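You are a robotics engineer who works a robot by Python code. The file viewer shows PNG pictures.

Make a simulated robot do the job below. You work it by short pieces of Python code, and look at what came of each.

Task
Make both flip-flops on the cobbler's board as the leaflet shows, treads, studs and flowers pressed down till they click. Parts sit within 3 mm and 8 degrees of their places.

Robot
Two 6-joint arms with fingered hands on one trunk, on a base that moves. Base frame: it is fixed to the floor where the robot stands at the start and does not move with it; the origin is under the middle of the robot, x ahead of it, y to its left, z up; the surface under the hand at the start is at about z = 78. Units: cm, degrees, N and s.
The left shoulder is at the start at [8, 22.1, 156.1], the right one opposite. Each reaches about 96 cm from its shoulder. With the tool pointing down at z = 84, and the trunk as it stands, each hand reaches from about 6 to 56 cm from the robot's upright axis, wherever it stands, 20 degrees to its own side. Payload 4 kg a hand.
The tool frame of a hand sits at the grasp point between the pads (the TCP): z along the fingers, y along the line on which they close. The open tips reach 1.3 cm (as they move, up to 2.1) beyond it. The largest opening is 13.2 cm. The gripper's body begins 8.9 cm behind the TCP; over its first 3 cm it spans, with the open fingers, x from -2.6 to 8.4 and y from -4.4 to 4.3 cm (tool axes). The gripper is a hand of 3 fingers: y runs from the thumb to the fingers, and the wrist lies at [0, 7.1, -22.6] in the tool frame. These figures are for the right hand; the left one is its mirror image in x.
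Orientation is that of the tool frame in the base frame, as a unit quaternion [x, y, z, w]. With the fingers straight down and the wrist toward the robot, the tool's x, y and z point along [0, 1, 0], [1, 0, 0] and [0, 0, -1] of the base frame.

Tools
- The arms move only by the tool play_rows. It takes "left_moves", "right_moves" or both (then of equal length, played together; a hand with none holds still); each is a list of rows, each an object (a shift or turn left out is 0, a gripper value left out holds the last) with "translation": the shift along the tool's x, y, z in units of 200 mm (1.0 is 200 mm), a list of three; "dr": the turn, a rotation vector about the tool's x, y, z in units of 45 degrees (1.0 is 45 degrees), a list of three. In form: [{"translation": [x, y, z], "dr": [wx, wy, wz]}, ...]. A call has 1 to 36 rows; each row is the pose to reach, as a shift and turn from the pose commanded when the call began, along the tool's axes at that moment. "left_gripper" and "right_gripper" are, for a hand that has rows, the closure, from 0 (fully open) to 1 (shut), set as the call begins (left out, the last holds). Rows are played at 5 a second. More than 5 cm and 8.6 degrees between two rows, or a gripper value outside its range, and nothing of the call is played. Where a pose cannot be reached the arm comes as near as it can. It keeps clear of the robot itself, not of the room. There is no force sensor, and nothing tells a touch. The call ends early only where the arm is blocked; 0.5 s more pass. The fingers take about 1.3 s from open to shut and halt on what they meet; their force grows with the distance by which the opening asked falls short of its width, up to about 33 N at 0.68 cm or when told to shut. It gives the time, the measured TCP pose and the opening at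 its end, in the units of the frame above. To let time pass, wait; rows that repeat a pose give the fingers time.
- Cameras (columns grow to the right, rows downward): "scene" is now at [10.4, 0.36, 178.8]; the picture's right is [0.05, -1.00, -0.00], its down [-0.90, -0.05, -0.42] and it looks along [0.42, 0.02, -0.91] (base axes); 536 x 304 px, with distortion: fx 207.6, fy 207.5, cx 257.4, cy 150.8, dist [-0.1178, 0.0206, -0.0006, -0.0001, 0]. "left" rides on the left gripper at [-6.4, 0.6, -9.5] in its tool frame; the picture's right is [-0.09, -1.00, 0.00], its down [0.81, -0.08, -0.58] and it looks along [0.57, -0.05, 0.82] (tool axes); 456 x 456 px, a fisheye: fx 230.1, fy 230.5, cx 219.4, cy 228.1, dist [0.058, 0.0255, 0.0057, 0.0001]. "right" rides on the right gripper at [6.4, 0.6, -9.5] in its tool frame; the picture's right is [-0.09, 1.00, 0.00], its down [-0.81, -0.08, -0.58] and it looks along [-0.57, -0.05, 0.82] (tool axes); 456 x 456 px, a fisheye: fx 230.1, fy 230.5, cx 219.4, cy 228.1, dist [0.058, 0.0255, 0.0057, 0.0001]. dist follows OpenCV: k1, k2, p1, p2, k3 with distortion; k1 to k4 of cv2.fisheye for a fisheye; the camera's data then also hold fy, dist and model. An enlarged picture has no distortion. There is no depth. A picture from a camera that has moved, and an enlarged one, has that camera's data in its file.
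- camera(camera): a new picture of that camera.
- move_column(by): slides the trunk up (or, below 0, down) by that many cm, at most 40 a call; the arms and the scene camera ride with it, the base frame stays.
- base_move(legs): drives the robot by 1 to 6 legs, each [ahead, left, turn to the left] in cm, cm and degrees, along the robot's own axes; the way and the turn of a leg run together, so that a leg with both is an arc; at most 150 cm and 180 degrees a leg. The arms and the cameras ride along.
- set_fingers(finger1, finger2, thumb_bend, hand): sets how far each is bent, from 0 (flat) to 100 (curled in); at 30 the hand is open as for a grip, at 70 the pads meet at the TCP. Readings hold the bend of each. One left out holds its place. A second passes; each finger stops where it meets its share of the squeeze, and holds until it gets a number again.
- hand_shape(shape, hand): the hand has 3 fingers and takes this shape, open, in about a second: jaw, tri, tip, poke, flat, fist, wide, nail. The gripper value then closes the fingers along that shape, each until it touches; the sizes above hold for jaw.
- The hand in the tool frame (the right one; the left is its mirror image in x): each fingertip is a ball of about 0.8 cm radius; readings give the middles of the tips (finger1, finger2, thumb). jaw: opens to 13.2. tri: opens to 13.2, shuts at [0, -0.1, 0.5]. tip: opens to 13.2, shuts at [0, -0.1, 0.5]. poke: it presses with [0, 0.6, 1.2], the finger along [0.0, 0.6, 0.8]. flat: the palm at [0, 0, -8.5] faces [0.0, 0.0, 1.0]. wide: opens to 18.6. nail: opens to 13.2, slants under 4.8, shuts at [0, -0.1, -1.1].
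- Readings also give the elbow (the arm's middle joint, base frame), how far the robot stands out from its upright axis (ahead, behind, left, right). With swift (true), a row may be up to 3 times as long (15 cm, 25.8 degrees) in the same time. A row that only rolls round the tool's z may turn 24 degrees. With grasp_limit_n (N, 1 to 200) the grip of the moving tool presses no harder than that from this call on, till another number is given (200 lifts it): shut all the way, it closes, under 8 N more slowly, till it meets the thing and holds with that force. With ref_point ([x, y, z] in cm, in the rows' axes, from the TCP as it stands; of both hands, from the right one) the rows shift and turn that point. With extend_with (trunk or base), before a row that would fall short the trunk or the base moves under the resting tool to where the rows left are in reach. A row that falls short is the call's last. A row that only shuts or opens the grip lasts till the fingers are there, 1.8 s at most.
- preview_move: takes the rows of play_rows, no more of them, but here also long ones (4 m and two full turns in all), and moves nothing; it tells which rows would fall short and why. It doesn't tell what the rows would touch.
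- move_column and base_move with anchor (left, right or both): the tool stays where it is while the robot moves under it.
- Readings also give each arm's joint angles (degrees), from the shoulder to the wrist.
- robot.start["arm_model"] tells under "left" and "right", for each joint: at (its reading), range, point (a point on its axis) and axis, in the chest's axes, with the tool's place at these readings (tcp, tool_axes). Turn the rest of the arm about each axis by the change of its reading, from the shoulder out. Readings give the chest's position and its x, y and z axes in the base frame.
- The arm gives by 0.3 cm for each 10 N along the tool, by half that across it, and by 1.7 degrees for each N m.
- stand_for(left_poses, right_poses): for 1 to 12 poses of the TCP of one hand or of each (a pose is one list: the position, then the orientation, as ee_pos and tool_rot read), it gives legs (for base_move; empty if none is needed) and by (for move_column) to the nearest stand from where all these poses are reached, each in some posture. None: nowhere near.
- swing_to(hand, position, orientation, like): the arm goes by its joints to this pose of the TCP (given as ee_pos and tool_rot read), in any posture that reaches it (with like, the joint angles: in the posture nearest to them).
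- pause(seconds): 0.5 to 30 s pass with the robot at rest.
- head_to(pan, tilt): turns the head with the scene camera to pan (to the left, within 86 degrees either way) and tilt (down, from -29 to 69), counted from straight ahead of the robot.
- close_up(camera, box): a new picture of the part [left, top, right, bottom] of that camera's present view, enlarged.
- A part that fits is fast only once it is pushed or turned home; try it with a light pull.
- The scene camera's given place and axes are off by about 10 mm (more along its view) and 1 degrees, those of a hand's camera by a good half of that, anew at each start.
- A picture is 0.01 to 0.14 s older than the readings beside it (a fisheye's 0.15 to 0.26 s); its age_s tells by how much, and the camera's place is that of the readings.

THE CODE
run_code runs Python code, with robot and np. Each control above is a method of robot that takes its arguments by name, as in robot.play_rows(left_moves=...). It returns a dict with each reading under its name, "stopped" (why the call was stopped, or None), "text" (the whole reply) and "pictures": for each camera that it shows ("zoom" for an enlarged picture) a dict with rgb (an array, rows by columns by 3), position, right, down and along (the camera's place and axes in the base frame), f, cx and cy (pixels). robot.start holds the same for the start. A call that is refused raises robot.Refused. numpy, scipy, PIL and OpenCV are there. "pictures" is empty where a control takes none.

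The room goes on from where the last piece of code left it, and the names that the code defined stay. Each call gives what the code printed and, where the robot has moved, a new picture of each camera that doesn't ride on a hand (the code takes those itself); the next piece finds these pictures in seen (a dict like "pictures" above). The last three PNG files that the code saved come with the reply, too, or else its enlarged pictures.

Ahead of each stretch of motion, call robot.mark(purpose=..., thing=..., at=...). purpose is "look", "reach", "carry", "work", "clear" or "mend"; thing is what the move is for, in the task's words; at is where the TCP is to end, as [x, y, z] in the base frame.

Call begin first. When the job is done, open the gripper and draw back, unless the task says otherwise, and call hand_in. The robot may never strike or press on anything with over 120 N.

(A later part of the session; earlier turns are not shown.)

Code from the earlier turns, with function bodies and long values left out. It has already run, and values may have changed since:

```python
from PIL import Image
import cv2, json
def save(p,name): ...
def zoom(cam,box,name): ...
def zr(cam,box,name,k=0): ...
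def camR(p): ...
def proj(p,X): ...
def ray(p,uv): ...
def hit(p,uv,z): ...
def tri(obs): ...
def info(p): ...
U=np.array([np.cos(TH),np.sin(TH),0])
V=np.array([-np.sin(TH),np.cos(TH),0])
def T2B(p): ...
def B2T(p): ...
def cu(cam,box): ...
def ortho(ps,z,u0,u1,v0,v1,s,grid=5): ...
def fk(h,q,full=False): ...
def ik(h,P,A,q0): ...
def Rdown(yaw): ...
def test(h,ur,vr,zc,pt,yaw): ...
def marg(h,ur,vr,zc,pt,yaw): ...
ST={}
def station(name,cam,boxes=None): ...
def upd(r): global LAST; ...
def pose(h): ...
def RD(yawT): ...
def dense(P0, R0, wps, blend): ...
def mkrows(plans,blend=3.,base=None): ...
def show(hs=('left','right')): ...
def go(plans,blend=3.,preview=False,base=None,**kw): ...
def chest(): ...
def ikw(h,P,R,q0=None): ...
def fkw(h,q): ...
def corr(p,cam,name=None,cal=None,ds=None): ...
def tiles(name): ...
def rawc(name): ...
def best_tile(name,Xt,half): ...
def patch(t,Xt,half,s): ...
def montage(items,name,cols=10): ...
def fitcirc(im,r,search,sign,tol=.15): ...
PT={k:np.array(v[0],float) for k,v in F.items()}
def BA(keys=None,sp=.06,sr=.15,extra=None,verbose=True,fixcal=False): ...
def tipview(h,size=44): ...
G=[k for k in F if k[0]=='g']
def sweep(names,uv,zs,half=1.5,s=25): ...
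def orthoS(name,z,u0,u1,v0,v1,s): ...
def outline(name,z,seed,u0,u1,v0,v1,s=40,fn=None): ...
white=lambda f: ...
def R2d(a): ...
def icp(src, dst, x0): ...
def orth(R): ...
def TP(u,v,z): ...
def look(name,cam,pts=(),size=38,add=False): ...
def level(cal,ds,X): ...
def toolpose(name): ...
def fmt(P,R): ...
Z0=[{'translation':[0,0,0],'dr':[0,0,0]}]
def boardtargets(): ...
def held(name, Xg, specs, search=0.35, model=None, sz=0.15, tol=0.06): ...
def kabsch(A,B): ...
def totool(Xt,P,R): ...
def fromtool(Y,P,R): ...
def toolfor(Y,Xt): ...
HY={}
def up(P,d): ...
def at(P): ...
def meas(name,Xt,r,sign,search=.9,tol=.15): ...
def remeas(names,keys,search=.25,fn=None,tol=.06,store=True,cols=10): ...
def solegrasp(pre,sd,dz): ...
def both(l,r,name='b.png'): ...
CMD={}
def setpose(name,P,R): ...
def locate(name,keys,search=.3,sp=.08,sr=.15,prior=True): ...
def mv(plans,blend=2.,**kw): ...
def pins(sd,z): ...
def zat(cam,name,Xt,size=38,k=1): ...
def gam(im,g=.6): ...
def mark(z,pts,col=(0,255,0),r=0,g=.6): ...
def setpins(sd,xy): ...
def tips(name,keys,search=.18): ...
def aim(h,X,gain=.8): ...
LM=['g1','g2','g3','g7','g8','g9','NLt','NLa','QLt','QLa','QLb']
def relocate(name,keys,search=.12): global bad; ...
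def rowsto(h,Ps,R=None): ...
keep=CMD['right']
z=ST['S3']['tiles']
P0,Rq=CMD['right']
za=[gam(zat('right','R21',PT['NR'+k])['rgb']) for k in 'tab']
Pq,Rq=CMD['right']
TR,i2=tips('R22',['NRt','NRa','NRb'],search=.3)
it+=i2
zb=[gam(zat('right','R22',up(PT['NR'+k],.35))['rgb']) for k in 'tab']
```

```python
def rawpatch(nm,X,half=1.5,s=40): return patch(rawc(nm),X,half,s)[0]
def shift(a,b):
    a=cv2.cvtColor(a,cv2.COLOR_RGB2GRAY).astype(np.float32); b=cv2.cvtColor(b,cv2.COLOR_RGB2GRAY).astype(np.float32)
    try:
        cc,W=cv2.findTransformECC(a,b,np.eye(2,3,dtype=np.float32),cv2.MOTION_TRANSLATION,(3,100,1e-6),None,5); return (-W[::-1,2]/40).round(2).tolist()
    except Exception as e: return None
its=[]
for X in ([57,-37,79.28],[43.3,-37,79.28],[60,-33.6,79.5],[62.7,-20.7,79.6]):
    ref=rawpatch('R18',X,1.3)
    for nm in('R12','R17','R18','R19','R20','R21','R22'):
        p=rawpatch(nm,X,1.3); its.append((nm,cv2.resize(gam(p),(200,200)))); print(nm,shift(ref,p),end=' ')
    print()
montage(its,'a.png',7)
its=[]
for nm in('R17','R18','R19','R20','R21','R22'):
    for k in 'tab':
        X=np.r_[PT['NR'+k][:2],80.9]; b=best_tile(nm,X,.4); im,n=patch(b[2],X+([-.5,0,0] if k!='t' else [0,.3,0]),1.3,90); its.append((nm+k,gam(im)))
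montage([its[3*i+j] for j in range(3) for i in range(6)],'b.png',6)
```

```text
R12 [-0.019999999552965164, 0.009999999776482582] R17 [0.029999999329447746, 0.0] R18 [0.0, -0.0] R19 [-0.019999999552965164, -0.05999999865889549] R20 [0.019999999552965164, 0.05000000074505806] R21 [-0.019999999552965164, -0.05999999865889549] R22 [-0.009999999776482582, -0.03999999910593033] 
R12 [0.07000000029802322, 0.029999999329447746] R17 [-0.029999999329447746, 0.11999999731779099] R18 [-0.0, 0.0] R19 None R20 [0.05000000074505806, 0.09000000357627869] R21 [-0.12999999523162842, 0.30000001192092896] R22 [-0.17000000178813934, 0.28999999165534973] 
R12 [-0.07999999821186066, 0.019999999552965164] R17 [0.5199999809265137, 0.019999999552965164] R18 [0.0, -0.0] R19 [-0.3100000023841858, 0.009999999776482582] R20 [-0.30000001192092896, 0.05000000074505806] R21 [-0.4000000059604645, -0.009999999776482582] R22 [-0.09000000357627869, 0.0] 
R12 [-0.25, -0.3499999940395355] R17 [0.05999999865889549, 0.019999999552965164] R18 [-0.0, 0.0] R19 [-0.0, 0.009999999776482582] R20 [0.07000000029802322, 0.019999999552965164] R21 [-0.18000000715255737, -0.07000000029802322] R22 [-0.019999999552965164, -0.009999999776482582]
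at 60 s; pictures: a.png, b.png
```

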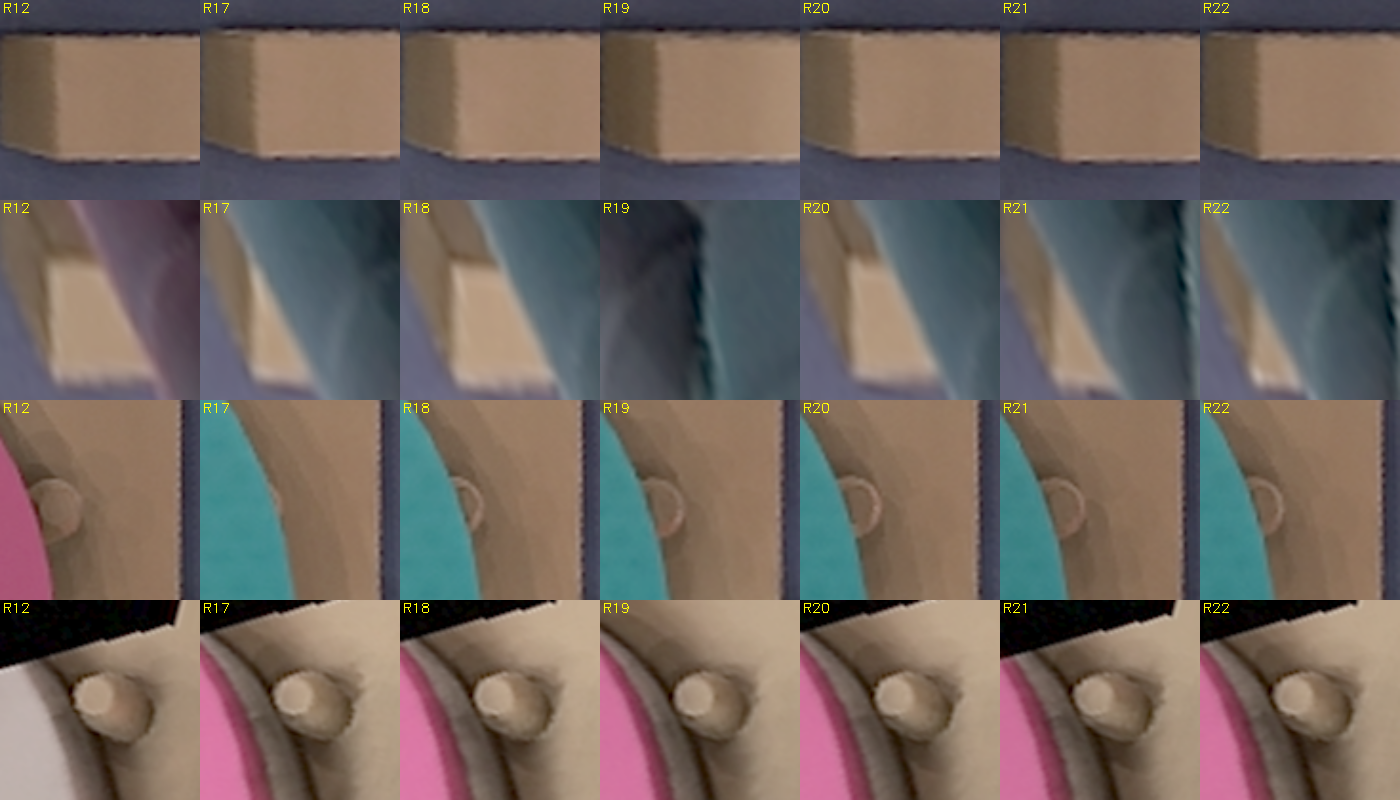

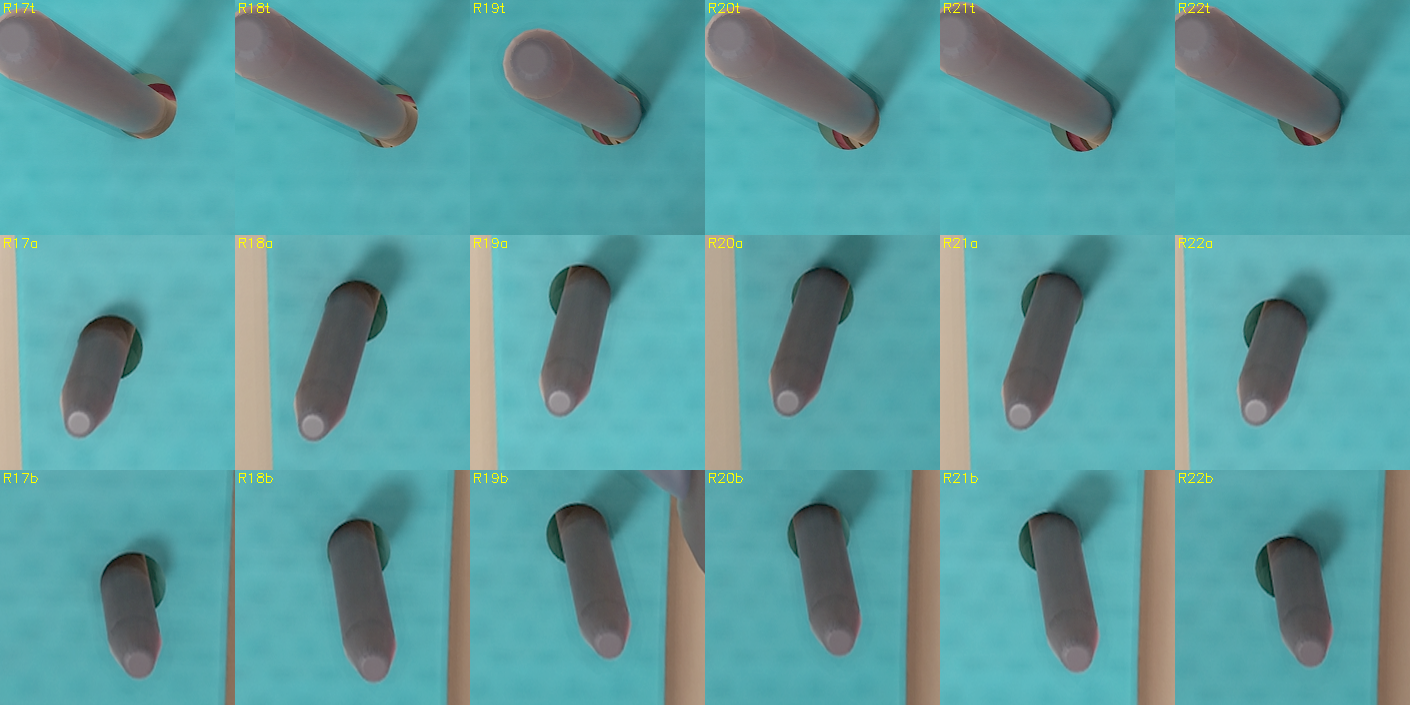

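```python
Pq,Rq=CMD['right']; Pq=Pq-V*.05
robot.mark(purpose='mend',thing='right tread',at=at(Pq))
r=mv({'right':[(up(Pq,1.3),Rq,.7),(up(Pq,-.15),Rq,.6)]},blend=.01)
r=upd(robot.play_rows(right_moves=Z0,right_gripper=.33)); show(['right'])
look('R23','right',list(pins('R',80.85))+LM+['NRt','NRa','NRb'])
locate('R23',LM,search=.3); relocate('R23',LM)
XR,it=held('R23',pins('R',80.85),[(.345,1)]*3)
TR,i2=tips('R23',['NRt','NRa','NRb'],search=.25); it+=i2
montage(it,'a.png',6)
```

```text
7 rows
right T [ 51.38 -28.63  81.15] yaw -90.05 z [-2.e-03  4.e-04 -1.e+00] open 7.6 q [-24.3, -15.8, 0.0, 85.9, 43.0, -59.7, 94.7] tips [[1.17, 4.64, 0.61], [-1.21, 4.53, 0.51], [0.02, -4.74, 0.46]]
t 61.7 stopped None
right T [ 51.37 -28.61  81.16] yaw -90.05 z [-2.e-03  4.e-04 -1.e+00] open 8.88 q [-24.3, -15.8, 0.0, 85.9, 43.0, -59.7, 94.7] tips [[1.26, 5.11, 0.61], [-1.26, 5.15, 0.6], [0.03, -5.32, 0.38]]
t 62.7 stopped None
R23 resid {'g2': 0.005, 'g3': 0.004, 'g9': 0.004, 'NLa': 0.026, 'QLa': 0.02}
  ds [ 0.1   0.   -0.01] [-0.13 -0.04 -0.07] tool [ 51.39 -28.58  81.15] yaw -90.09 tilt [-0.08 -0.11]
R23 resid {'g2': 0.004, 'g3': 0.005, 'g9': 0.002, 'NLa': 0.025, 'QLa': 0.02} tool [ 51.39 -28.58  81.16] yaw -90.09 tilt [-0.08 -0.12]
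R23 held [[59.85, -26.76, 80.96], [47.23, -25.82, 80.84], [47.08, -31.33, 80.86]] cost 0.1
R23 NRt [ 0.04 -0.03] c 6.3; R23 NRa [0.17 0.01] c 35.0; R23 NRb [0.11 0.05] c 7.5;
at 63 s; pictures: scene, a.png
```

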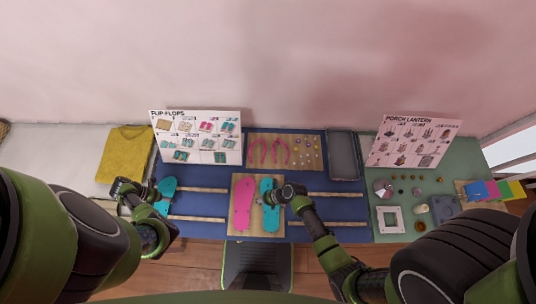

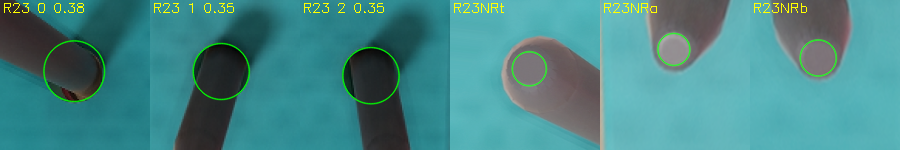

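```python
P0,Rq=CMD['right']; Rq=RD(-90)
Pt=TP(56.8,-27.1,82.1)
robot.mark(purpose='work',thing='press the right tread at the toe pin',at=at(Pt))
r=mv({'right':[(up(P0,2.1),Rq,1.3)]})
r=mv({'right':[(up(Pt,.9),Rq,1.1)]},right_gripper=1,grasp_limit_n=200)
zs=[.5,.1,-.3,-.7,-1.1,-1.45,-1.7,-1.75]
r=upd(robot.play_rows(right_moves=rowsto('right',[up(Pt,z) for z in zs]))); CMD['right']=(up(Pt,zs[-1]),Rq); show(['right'])
keep=CMD['right']; CMD['right']=pose('right')
look('R24','right',list(pins('R',80.85))+G+['NRt','NRa','NRb','QLt'])
CMD['right']=keep
save(ST['R24']['raw'],'a.png')
```

```text
4 rows
right T [ 51.3  -28.61  83.26] yaw -90.05 z [ 4.e-04  2.e-03 -1.e+00] open 8.84 q [-24.1, -17.2, 0.0, 90.7, 41.8, -62.4, 97.1] tips [[1.19, 5.27, 0.58], [-1.26, 5.15, 0.6], [0.03, -5.32, 0.38]]
t 63.9 stopped None
8 rows
right T [ 56.64 -27.16  83.06] yaw -90.05 z [-2.e-03  4.e-04 -1.e+00] open 3.2 q [-22.6, -9.2, 0.0, 83.7, 41.6, -64.1, 96.6] tips [[1.21, 2.41, 0.42], [-1.21, 2.62, 0.55], [-0.04, -2.44, 0.42]]
t 66.1 stopped None
right T [ 56.94 -27.18  80.88] yaw -89.68 z [ 0.0056  0.0172 -0.9998] open 0.0 q [-22.2, -7.5, 0.0, 78.1, 43.9, -61.3, 92.5] tips [[1.15, -1.47, -0.6], [-1.18, -1.6, -0.66], [-0.02, 1.83, -0.83]]
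t 68.4 stopped None
at 68 s; pictures: scene, a.png
```

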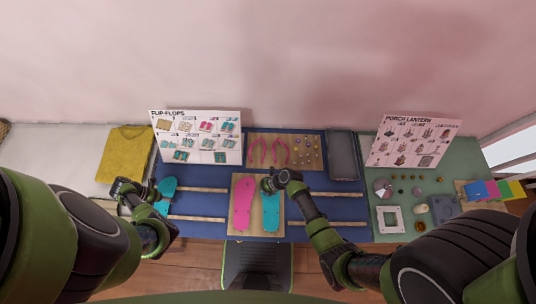

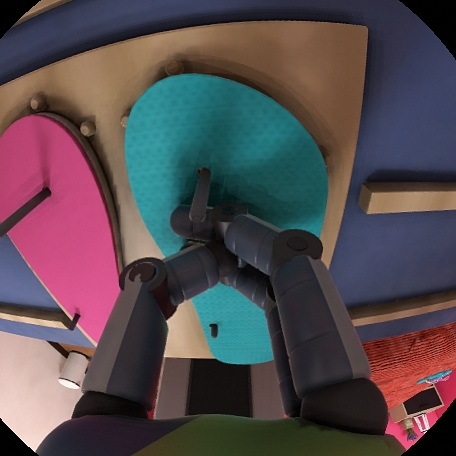

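```python
P0,Rq=CMD['right']
robot.mark(purpose='work',thing='press the right tread at the toe pin',at=at(TP(59.6,-27.0,82.1)))
r=upd(robot.play_rows(right_moves=rowsto('right',[up(P0,z) for z in(1.2,2.3,2.8,2.9,2.9)]),right_gripper=.72)); CMD['right']=(up(P0,2.9),Rq); show(['right'])
```

```text
right T [ 56.71 -27.    83.3 ] yaw -89.69 z [ 0.0051  0.0051 -1.    ] open 3.78 q [-22.6, -9.2, 0.0, 84.0, 41.8, -64.3, 96.3] tips [[1.24, 2.6, 0.54], [-1.16, 2.71, 0.5], [-0.02, -2.88, 0.35]]
t 69.8 stopped None
at 70 s; pictures: scene
```

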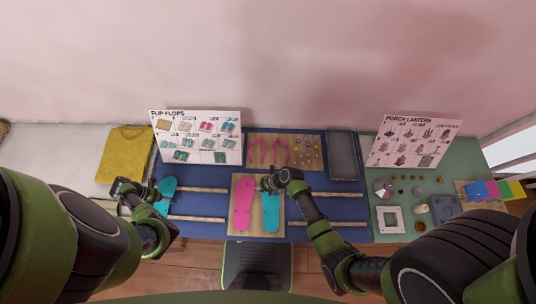

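```python
Pt=TP(59.3,-27.05,82.1)
zs=[.6,.2,-.2,-.6,-1.0,-1.35,-1.65,-1.8,-1.8]
P0=CMD['right'][0]
r=upd(robot.play_rows(right_moves=rowsto('right',[P0+(up(Pt,1.1)-P0)*s for s in(.2,.6,.92)]+[up(Pt,z) for z in zs]))); CMD['right']=(up(Pt,zs[-1]),Rq); show(['right'])
look('R25','right',list(pins('R',80.85))+G+['NRt','NRa','NRb','QLt'])
save(ST['R25']['raw'],'a.png')
```

```text
right T [ 59.51 -27.07  81.96] yaw -90.05 z [ 0.0094 -0.004  -0.9999] open 3.22 q [-21.2, -4.1, 0.0, 76.4, 42.1, -63.0, 93.5] tips [[1.15, 1.8, 0.09], [-1.25, 1.93, 0.15], [-0.03, -1.39, -0.17]]
t 72.8 stopped None
at 73 s; pictures: scene, a.png
```

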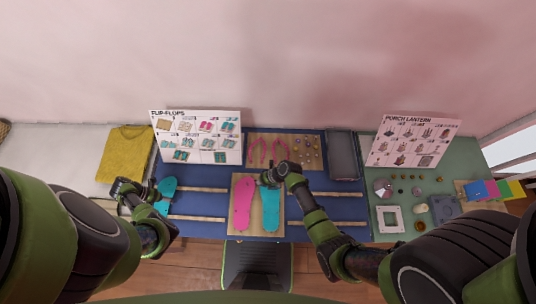

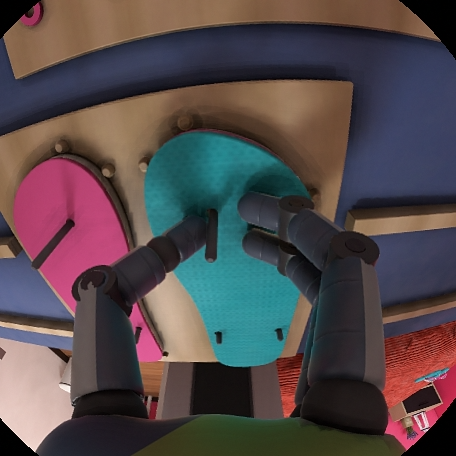

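```python
P0=CMD['right'][0]
Ph=TP(49.8,-28.6,82.1)
robot.mark(purpose='work',thing='press the right tread at the side pins',at=at(Ph))
r=mv({'right':[(up(P0,3.0),Rq,1.3),(up(Ph,1.1),Rq,3.),(up(Ph,0.1),Rq,1.),(up(Ph,-1.75),Rq,.4)]},blend=.8,right_gripper=.65)
look('R26','right',list(pins('R',80.85))+LM+['NRt','NRa','NRb','QLt'])
save(ST['R26']['raw'],'a.png')
keep=CMD['right']; CMD['right']=pose('right')
locate('R26',LM,search=.3); relocate('R26',LM)
XR,it=held('R26',pins('R',80.85),[(.345,1)]*3)
TR,i2=tips('R26',['NRt','NRa','NRb'],search=.25); it+=i2
CMD['right']=keep
montage(it,'b.png',6)
```

```text
13 rows
right T [ 50.03 -28.34  82.14] yaw -89.91 z [ 8.2e-03  3.0e-04 -1.0e+00] open 4.47 q [-26.2, -18.3, 0.0, 89.9, 42.2, -59.4, 96.9] tips [[1.2, 3.05, 0.5], [-1.21, 2.92, 0.46], [0.01, -2.83, 0.25]]
t 76.5 stopped stopped in row 13 (right hand): the arm was blocked; the commanded pose is now the measured one
R26 resid {'g2': 0.009, 'g3': 0.008, 'g9': 0.011, 'NLa': 0.012, 'QLt': 0.009, 'QLa': 0.009, 'QLb': 0.031}
  ds [ 0.05 -0.11 -0.01] [-0.01 -0.07  0.09] tool [ 50.07 -28.39  82.14] yaw -89.78 tilt [ 0.55 -0.08]
R26 resid {'g2': 0.008, 'g3': 0.009, 'g9': 0.011, 'NLa': 0.013, 'QLt': 0.007, 'QLa': 0.008, 'QLb': 0.029} tool [ 50.07 -28.39  82.14] yaw -89.77 tilt [ 0.55 -0.09]
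R26 held [[60.15, -26.58, 80.31], [47.54, -25.84, 81.03], [47.51, -31.32, 81.62]] cost 7.2
R26 NRa [0.17 0.01] c 37.1; R26 NRb [0.12 0.04] c 9.0;
at 77 s; pictures: scene, a.png, b.png
```

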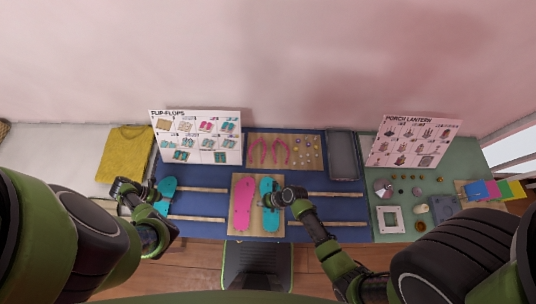

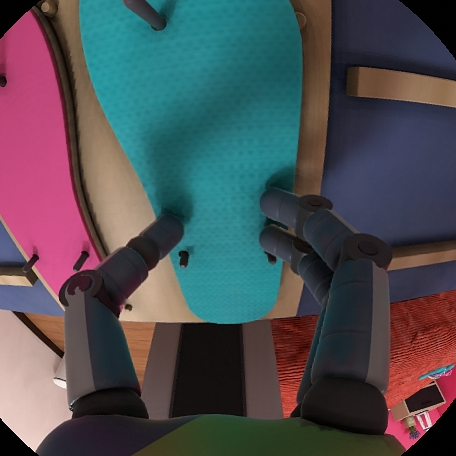

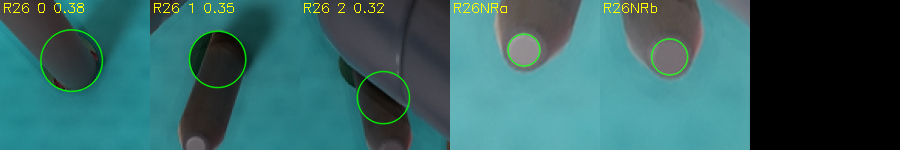

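```python
CMD['right']=toolpose('R26'); Rq=RD(-90)
Pq=TP(51.35,-28.6,81.05)
robot.mark(purpose='work',thing='light pull on the right tread',at=at(Pq))
P0=CMD['right'][0]
path=[P0+[0,0,.4],P0+(Pq-P0)*[.4,.4,0]+[0,0,.7],P0+(Pq-P0)*[.8,.8,0]+[0,0,.7]]+[np.r_[Pq[:2],z] for z in(82.8,82.6,82.2,81.7,81.3,81.08,81.05)]
r=upd(robot.play_rows(right_moves=rowsto('right',path,Rq),right_gripper=.31)); CMD['right']=(Pq,Rq); show(['right'])
def shoeR(nm,z=80.85):
    look(nm,'right',list(pins('R',z))+LM+['NRt','NRa','NRb'])
    locate(nm,LM,search=.3); relocate(nm,LM)
    X,it=held(nm,pins('R',z),[(.345,1)]*3)
    T,i2=tips(nm,['NRt','NRa','NRb'],search=.3)
    return X,[gam(zat('right',nm,np.r_[PT['NR'+k][:2],81.5 if k!='t' else 82.7])['rgb']) for k in 'tab']
X,za=shoeR('R27')
r=upd(robot.play_rows(right_moves=Z0,right_gripper=1,grasp_limit_n=2.5)); show(['right'])
X,zb=shoeR('R28')
Image.fromarray(np.vstack([np.hstack(za),np.hstack(zb)])).save('b.png'); save(ST['R28']['raw'],'a.png')
```

```text
right T [ 51.3  -28.5   80.96] yaw -89.80 z [-7.0e-04  6.3e-03 -1.0e+00] open 9.1 q [-23.9, -15.6, 0.0, 85.1, 43.7, -59.7, 93.5] tips [[1.2, 5.38, 0.49], [-1.24, 5.3, 0.5], [0.03, -5.43, 0.44]]
t 78.8 stopped None
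R27 resid {'g2': 0.003, 'g3': 0.005, 'g9': 0.004, 'QLa': 0.007}
  ds [ 0.06 -0.02  0.12] [-0.2  -0.16 -0.11] tool [ 51.42 -28.62  81.07] yaw -89.95 tilt [0.02 0.11]
R27 resid {'g2': 0.004, 'g3': 0.004, 'g9': 0.003, 'NLa': 0.032, 'QLa': 0.013} tool [ 51.42 -28.61  81.07] yaw -89.95 tilt [0.01 0.12]
R27 held [[59.93, -26.73, 80.88], [47.31, -25.77, 80.85], [47.16, -31.28, 80.87]] cost 0.0
R27 NRt [ 0.02 -0.03] c 6.0; R27 NRa [0.11 0.01] c 33.1; R27 NRb [0.04 0.05] c 7.8; 
right T [ 51.32 -28.49  80.95] yaw -89.80 z [ 0.0012  0.0059 -1.    ] open 7.75 q [-23.9, -15.6, 0.0, 85.1, 43.7, -59.7, 93.5] tips [[1.19, 4.72, 0.52], [-1.18, 4.63, 0.47], [0.1, -4.83, 0.42]]
t 80.0 stopped None
R28 resid {'g2': 0.004, 'g3': 0.004, 'g9': 0.002, 'QLa': 0.005}
  ds [ 0.07 -0.03 -0.01] [-0.23 -0.17 -0.08] tool [ 51.43 -28.62  80.93] yaw -89.94 tilt [0.05 0.09]
R28 resid {'g2': 0.005, 'g3': 0.004, 'g9': 0.004, 'QLa': 0.005} tool [ 51.44 -28.62  80.92] yaw -89.94 tilt [0.05 0.07]
R28 held [[59.94, -26.71, 80.83], [47.32, -25.77, 80.85], [47.17, -31.28, 80.89]] cost 0.0
R28 NRt [ 0.02 -0.02] c 6.7; R28 NRa [0.12 0.02] c 33.2; R28 NRb [0.02 0.04] c 7.5;
at 80 s; pictures: scene, b.png, a.png
```

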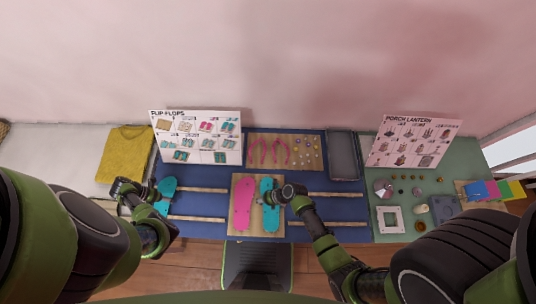

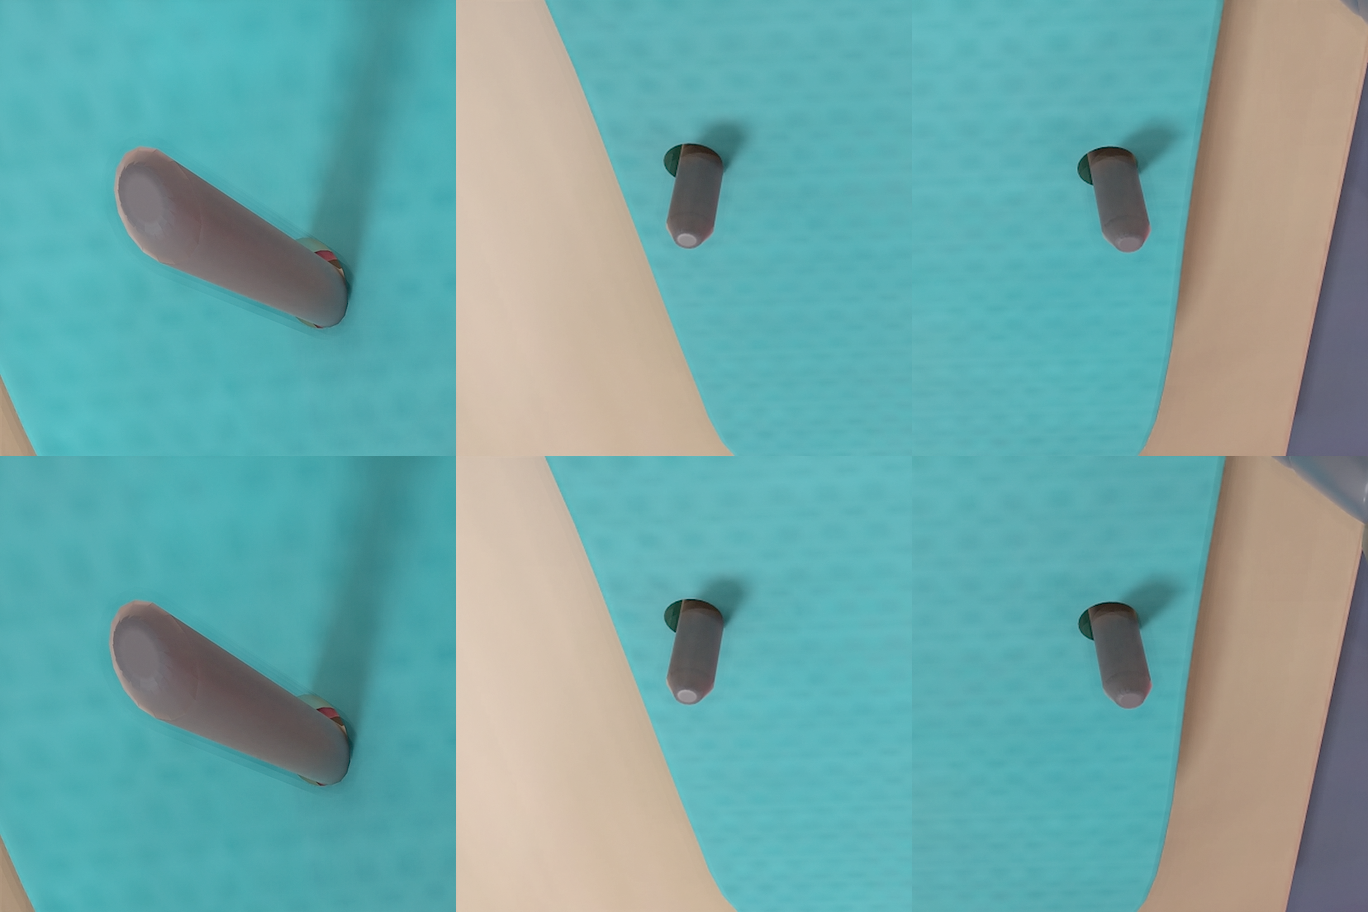

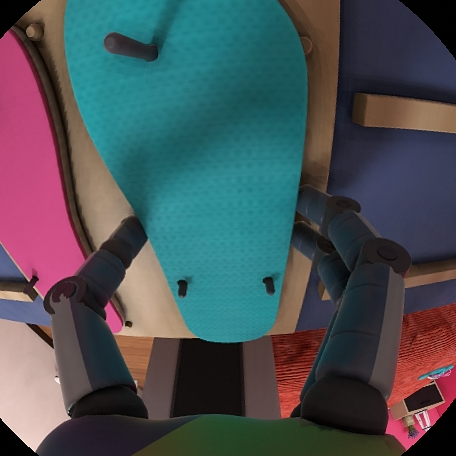

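```python
Pq,Rq=CMD['right']
r=mv({'right':[(up(Pq,.35),Rq,.25)]})
X,zc=shoeR('R29',81.0)
Image.fromarray(np.vstack([np.hstack(zb),np.hstack(zc)])).save('b.png'); save(ST['R29']['raw'],'a.png')
```

```text
3 rows
right T [ 51.46 -28.65  81.26] yaw -89.80 z [ 0.0012  0.0059 -1.    ] open 7.7 q [-23.9, -15.8, 0.0, 85.9, 43.4, -60.1, 94.0] tips [[1.19, 4.72, 0.52], [-1.18, 4.63, 0.47], [0.1, -4.83, 0.42]]
t 81.1 stopped None
R29 resid {'g2': 0.004, 'g3': 0.004, 'g9': 0.004, 'NLa': 0.031, 'QLa': 0.013}
  ds [ 0.14  0.02 -0.07] [-0.28 -0.05 -0.26] tool [ 51.47 -28.65  81.17] yaw -89.98 tilt [0.06 0.09]
R29 resid {'g2': 0.005, 'g3': 0.003, 'g9': 0.005, 'NLa': 0.032, 'QLa': 0.011} tool [ 51.47 -28.64  81.16] yaw -89.98 tilt [0.04 0.1 ]
R29 held [[59.92, -26.78, 81.2], [47.31, -25.86, 80.98], [47.16, -31.37, 81.03]] cost 0.3
R29 NRt [ 0.02 -0.02] c 6.5; R29 NRa [0.11 0.01] c 33.7; R29 NRb [0.04 0.05] c 7.1;
at 81 s; pictures: scene, b.png, a.png
```

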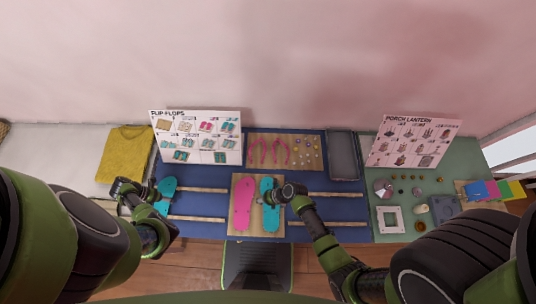

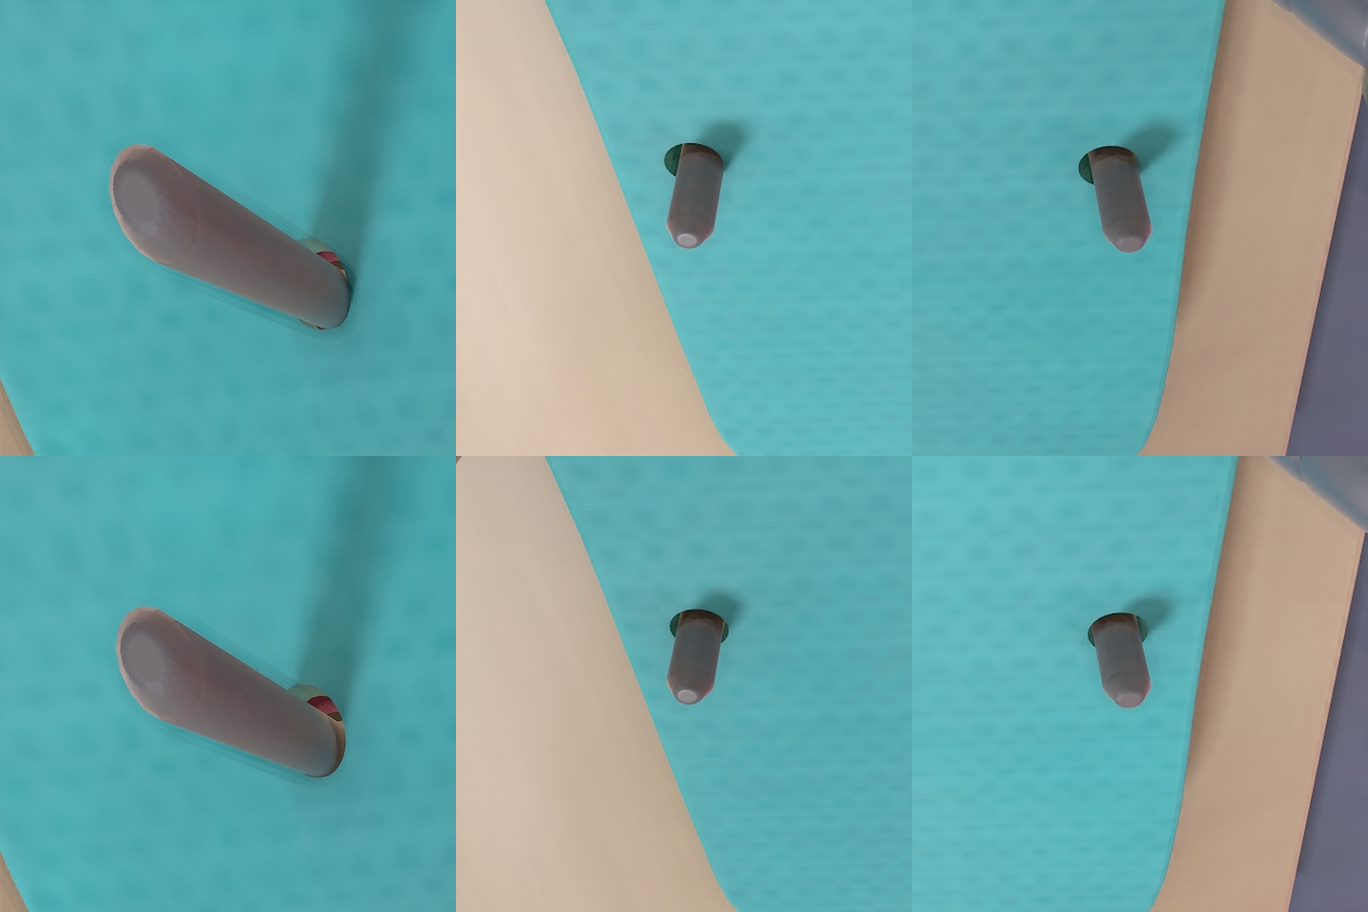

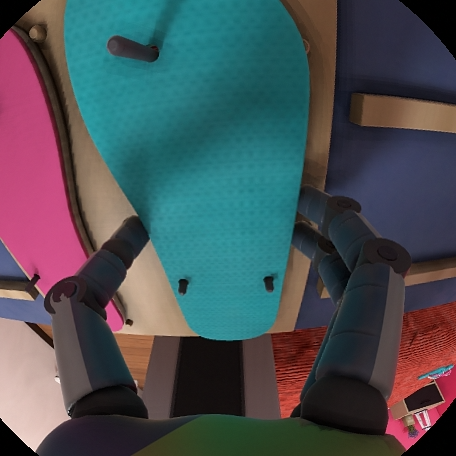

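```python
Pq,Rq=CMD['right']
robot.mark(purpose='clear',thing='right teal footbed',at=at(Pq))
r=mv({'right':[(up(Pq,-.22)-U*.08,Rq,.3)]})
r=upd(robot.play_rows(right_moves=Z0,right_gripper=.33))
P0=CMD['right'][0]; Rq=RD(-90)
Pp=TP(51.3,-15.2,81.5)
robot.mark(purpose='work',thing='press the left tread',at=at(Pp))
r=mv({'right':[(up(P0,2.3),Rq,1.4)]})
r=mv({'right':[(up(Pp,1.7),Rq,2.6),(up(Pp,.7),Rq,1.)]},blend=1,right_gripper=.64,grasp_limit_n=200)
LM2=G+['NRt','NRa','NRb']
def shoeL(nm,z=80.2,h='right',r=.34):
    look(nm,h,list(pins('L',z))+LM2+['NLt','NLa','NLb'])
    it=locate(nm,LM2[:12],search=.3); it=relocate(nm,LM2[:12])
    X,i2=held(nm,pins('L',z),[(r,1)]*3); it+=i2
    T,i2=tips(nm,['NLt','NLa','NLb'],search=.3); it+=i2
    return X,it
X,it=shoeL('R30'); montage(it,'a.png'); save(ST['R30']['raw'],'b.png')
```

```text
2 rows
right T [ 51.34 -28.62  80.99] yaw -89.80 z [ 0.0012  0.0059 -1.    ] open 7.7 q [-24.0, -15.7, 0.0, 85.5, 43.6, -59.8, 93.7] tips [[1.19, 4.72, 0.52], [-1.18, 4.63, 0.47], [0.1, -4.83, 0.42]]
t 81.9 stopped None
4 rows
right T [ 51.31 -28.51  83.28] yaw -89.80 z [ 0.0012  0.0059 -1.    ] open 8.74 q [-24.0, -17.3, 0.0, 90.9, 42.2, -62.6, 96.6] tips [[1.22, 5.19, 0.54], [-1.21, 5.04, 0.57], [0.02, -5.32, 0.42]]
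t 84.1 stopped None
9 rows
right T [ 51.33 -15.17  82.27] yaw -90.27 z [-0.0011  0.0043 -1.    ] open 4.67 q [-46.8, -5.2, 0.0, 78.5, 36.7, -48.0, 117.5] tips [[1.17, 3.08, 0.51], [-1.24, 3.22, 0.5], [-0.02, -3.32, 0.38]]
t 86.3 stopped None
R30 resid {}
  ds [ 0.01 -0.06 -0.01] [-0.07 -0.04  0.19] tool [ 51.31 -15.15  82.21] yaw -90.10 tilt [-0.01  0.04]
R30 resid {} tool [ 51.31 -15.15  82.21] yaw -90.10 tilt [-0.01  0.04]
R30 held [[59.78, -16.9, 80.06], [47.03, -12.31, 79.99], [47.16, -17.82, 80.01]] cost 0.8
R30 NLt [-0.15  0.12] c 6.6; R30 NLa [ 0.09 -0.03] c 60.7; R30 NLb [0.09 0.09] c 16.2;
at 86 s; pictures: scene, a.png, b.png
```

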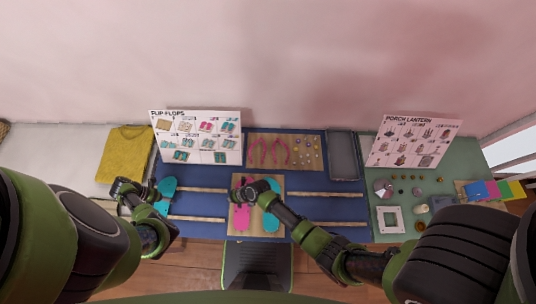

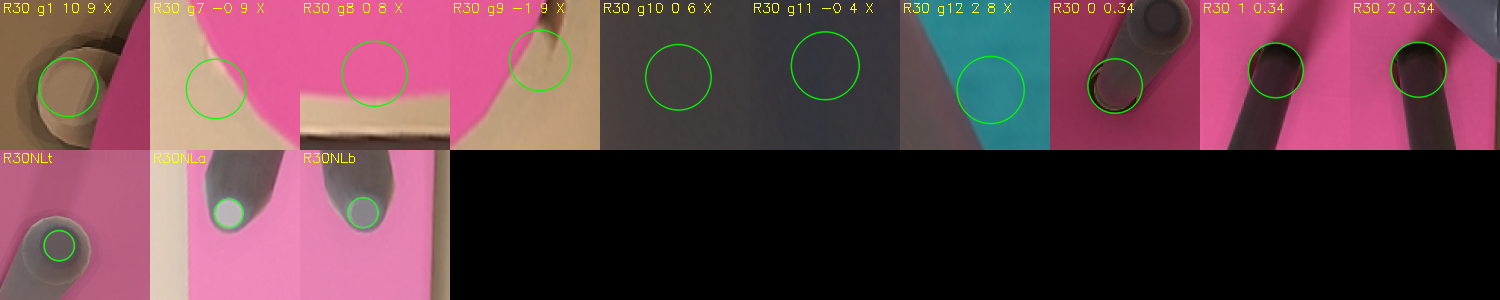

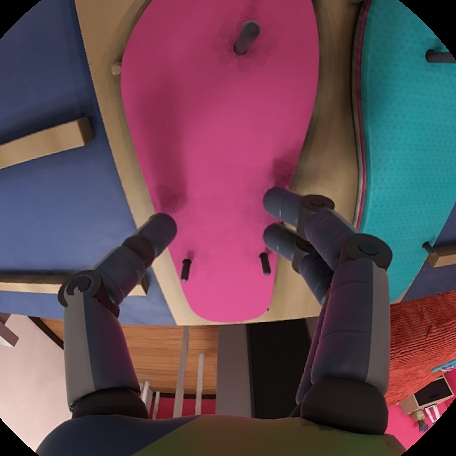

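```python
P0,Rq=CMD['right']; Pp=np.r_[P0[:2],81.5]
zs=[.3,-.1,-.5,-.9,-1.25,-1.45,-1.5]
r=upd(robot.play_rows(right_moves=rowsto('right',[up(Pp,z) for z in zs]))); show(['right'])
CMD['right']=(up(Pp,zs[-1]),Rq) if not r['stopped'] else pose('right')
for zc in(146,143,140):
    for yaw in(-90,-105,-120):
        print(zc,yaw,[marg('right',21.0,-23.5,zc,p,yaw) for p in((87.5,-53,80.5),(87.5,-47.5,80.5),(87.5,-53,86),(86,-43,79.5),(73,-40,79.5),(79,-21,80),(79,-33,80),(79,-21,87),(60,-17,89),(60,-27,89),(47,-12,82),(47,-31,82),(47,-31,88),(62,-42,92))])
print([marg('left',21.0,-23.5,zc,(60,6,z),y) for zc in(156,142) for z in(90,93) for y in(120,135,150)])
```

```text
right T [ 51.27 -15.08  81.64] yaw -90.38 z [ 0.0015 -0.0024 -1.    ] open 4.97 q [-47.1, -4.0, 0.0, 75.8, 36.8, -46.8, 117.1] tips [[1.16, 3.3, 0.55], [-1.18, 3.38, 0.54], [-0.03, -3.04, 0.31]]
t 88.3 stopped None
146 -90 [-2, -1, 28, -1, 28, 46, 37, 37, 36, 28, 33, 33, 23, 8]
146 -105 [-1, 21, 33, 32, 38, 52, 45, 45, 32, 35, 12, 32, 21, 17]
146 -120 [28, 35, 40, 41, 47, 44, 54, 36, 14, 29, -2, 31, 20, 27]
143 -90 [-1, 24, 21, 34, 24, 43, 32, 33, 32, 24, 31, 28, 18, 4]
143 -105 [31, 37, 28, 41, 33, 51, 41, 41, 29, 31, 11, 26, 16, 13]
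143 -120 [41, 46, 35, 48, 43, 40, 50, 34, 13, 27, -2, 25, 15, 23]
140 -90 [26, 27, 16, 28, 20, 38, 28, 29, 28, 20, 28, 23, 13, 0]
140 -105 [32, 34, 24, 36, 30, 46, 37, 37, 27, 26, 10, 21, 11, 9]
140 -120 [39, 41, 31, 44, 39, 37, 45, 31, 11, 25, -2, 20, 10, 18]
[49, 40, 45, 26, 36, 39, 12, 21, 22, 8, 17, 18]
at 88 s; pictures: scene
```

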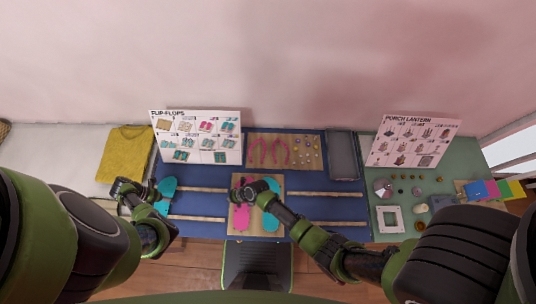

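```python
P0,R0=CMD['right']; PL,RL=CMD['left']
Pl,Rl=toolfor(HY['left'],pins('L',85.9)); print(fmt(Pl,Rl))
Pw=TP(75,-47,91); Rw=RD(-100)
plan={'left':[(up(PL,3)-V*.5,RL,2),(up(Pl,1.2)+V*10,Rl,4.2),(up(Pl,1.0)+V*1.5,Rl,2.2),(Pl,Rl,.7)],'right':[(up(P0,7.5),R0,2.5),(Pw,Rw,4.)]}
r=mv(plan,preview=True)
robot.mark(purpose='carry',thing='left teal footbed (right hand on its way to the toe sleeves)',at=at(up(Pl,-4.8)))
if 'every row' in r['text']:
    r=mv(plan)
    # right tread is seated now: update its pins
    setpins('R',[[59.86,-26.73],[47.22,-25.86],[47.10,-31.37]])
    for k in 'tab': PT['NR'+k][2]-=.1
    Xg=fromtool(HY['left'],Pl,Rl)
    look('L14','left',list(Xg)+LM2)
    it=locate('L14',LM2); it=relocate('L14',LM2)
    XL,i2=held('L14',Xg,[(.345,1)]*3); it+=i2
    print('err',(XL-pins('L',85.9)).round(2))
    station('R31','right')
    montage(it,'a.png'); both('L14','R31')
    z=zat('left','L14',XL[0]); Image.fromarray(np.hstack([mark(z,[up(PT['NLt'],-.1)],r=.11,g=.45),gam(zat('left','L14',[57,-23.5,80])['rgb'],.7)])).resize((1368,684),Image.BICUBIC).save('c.png')
```

```text
[ 51.41 -15.3   85.95] yaw 89.71 tilt [-0.19  0.37]
17 rows; every row is in reach
left fingertips at the last pose, as now bent (base frame): [[52.4, 11.3, 85.5], [50.2, 10.3, 85.5], [55.0, 2.3, 85.6]]
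right fingertips at the last pose, as now bent (base frame): [[89.5, -15.8, 90.5], [87.2, -16.5, 90.6], [86.8, -9.9, 90.7]]
17 rows
left T [ 51.23 -15.48  85.96] yaw 89.84 z [-0.005   0.0052 -1.    ] open 7.45 q [-17.4, -20.7, 0.0, 98.3, 40.6, -69.3, 95.7] tips [[-1.21, 4.7, 0.56], [1.22, 4.59, 0.52], [0.02, -4.63, 0.41]]
right T [ 74.93 -47.09  91.02] yaw -100.03 z [-0.0038  0.0012 -1.    ] open 4.75 q [10.1, 12.4, 0.0, 72.7, 40.1, -86.9, 86.2] tips [[1.16, 3.21, 0.54], [-1.23, 3.19, 0.45], [-0.07, -3.31, 0.42]]
t 93.1 stopped None
R [[59.85, -26.73], [47.23, -25.86], [47.11, -31.37]]
L14 resid {'g10': 0.027, 'NRb': 0.036}
  ds [0.08 0.08 0.13] [0.02 0.19 0.2 ] tool [ 51.5  -15.36  85.99] yaw 89.99 tilt [-0.38  0.42]
L14 resid {'NRb': 0.001} tool [ 51.52 -15.36  85.98] yaw 90.01 tilt [-0.36  0.43]
L14 held [[60.08, -17.01, 85.85], [47.31, -12.47, 85.94], [47.48, -17.98, 85.94]] cost 0.0
err [[ 0.19  0.   -0.05]
 [ 0.15 -0.11  0.04]
 [ 0.2  -0.11  0.04]]
at 93 s; pictures: scene, a.png, b.png, c.png
```

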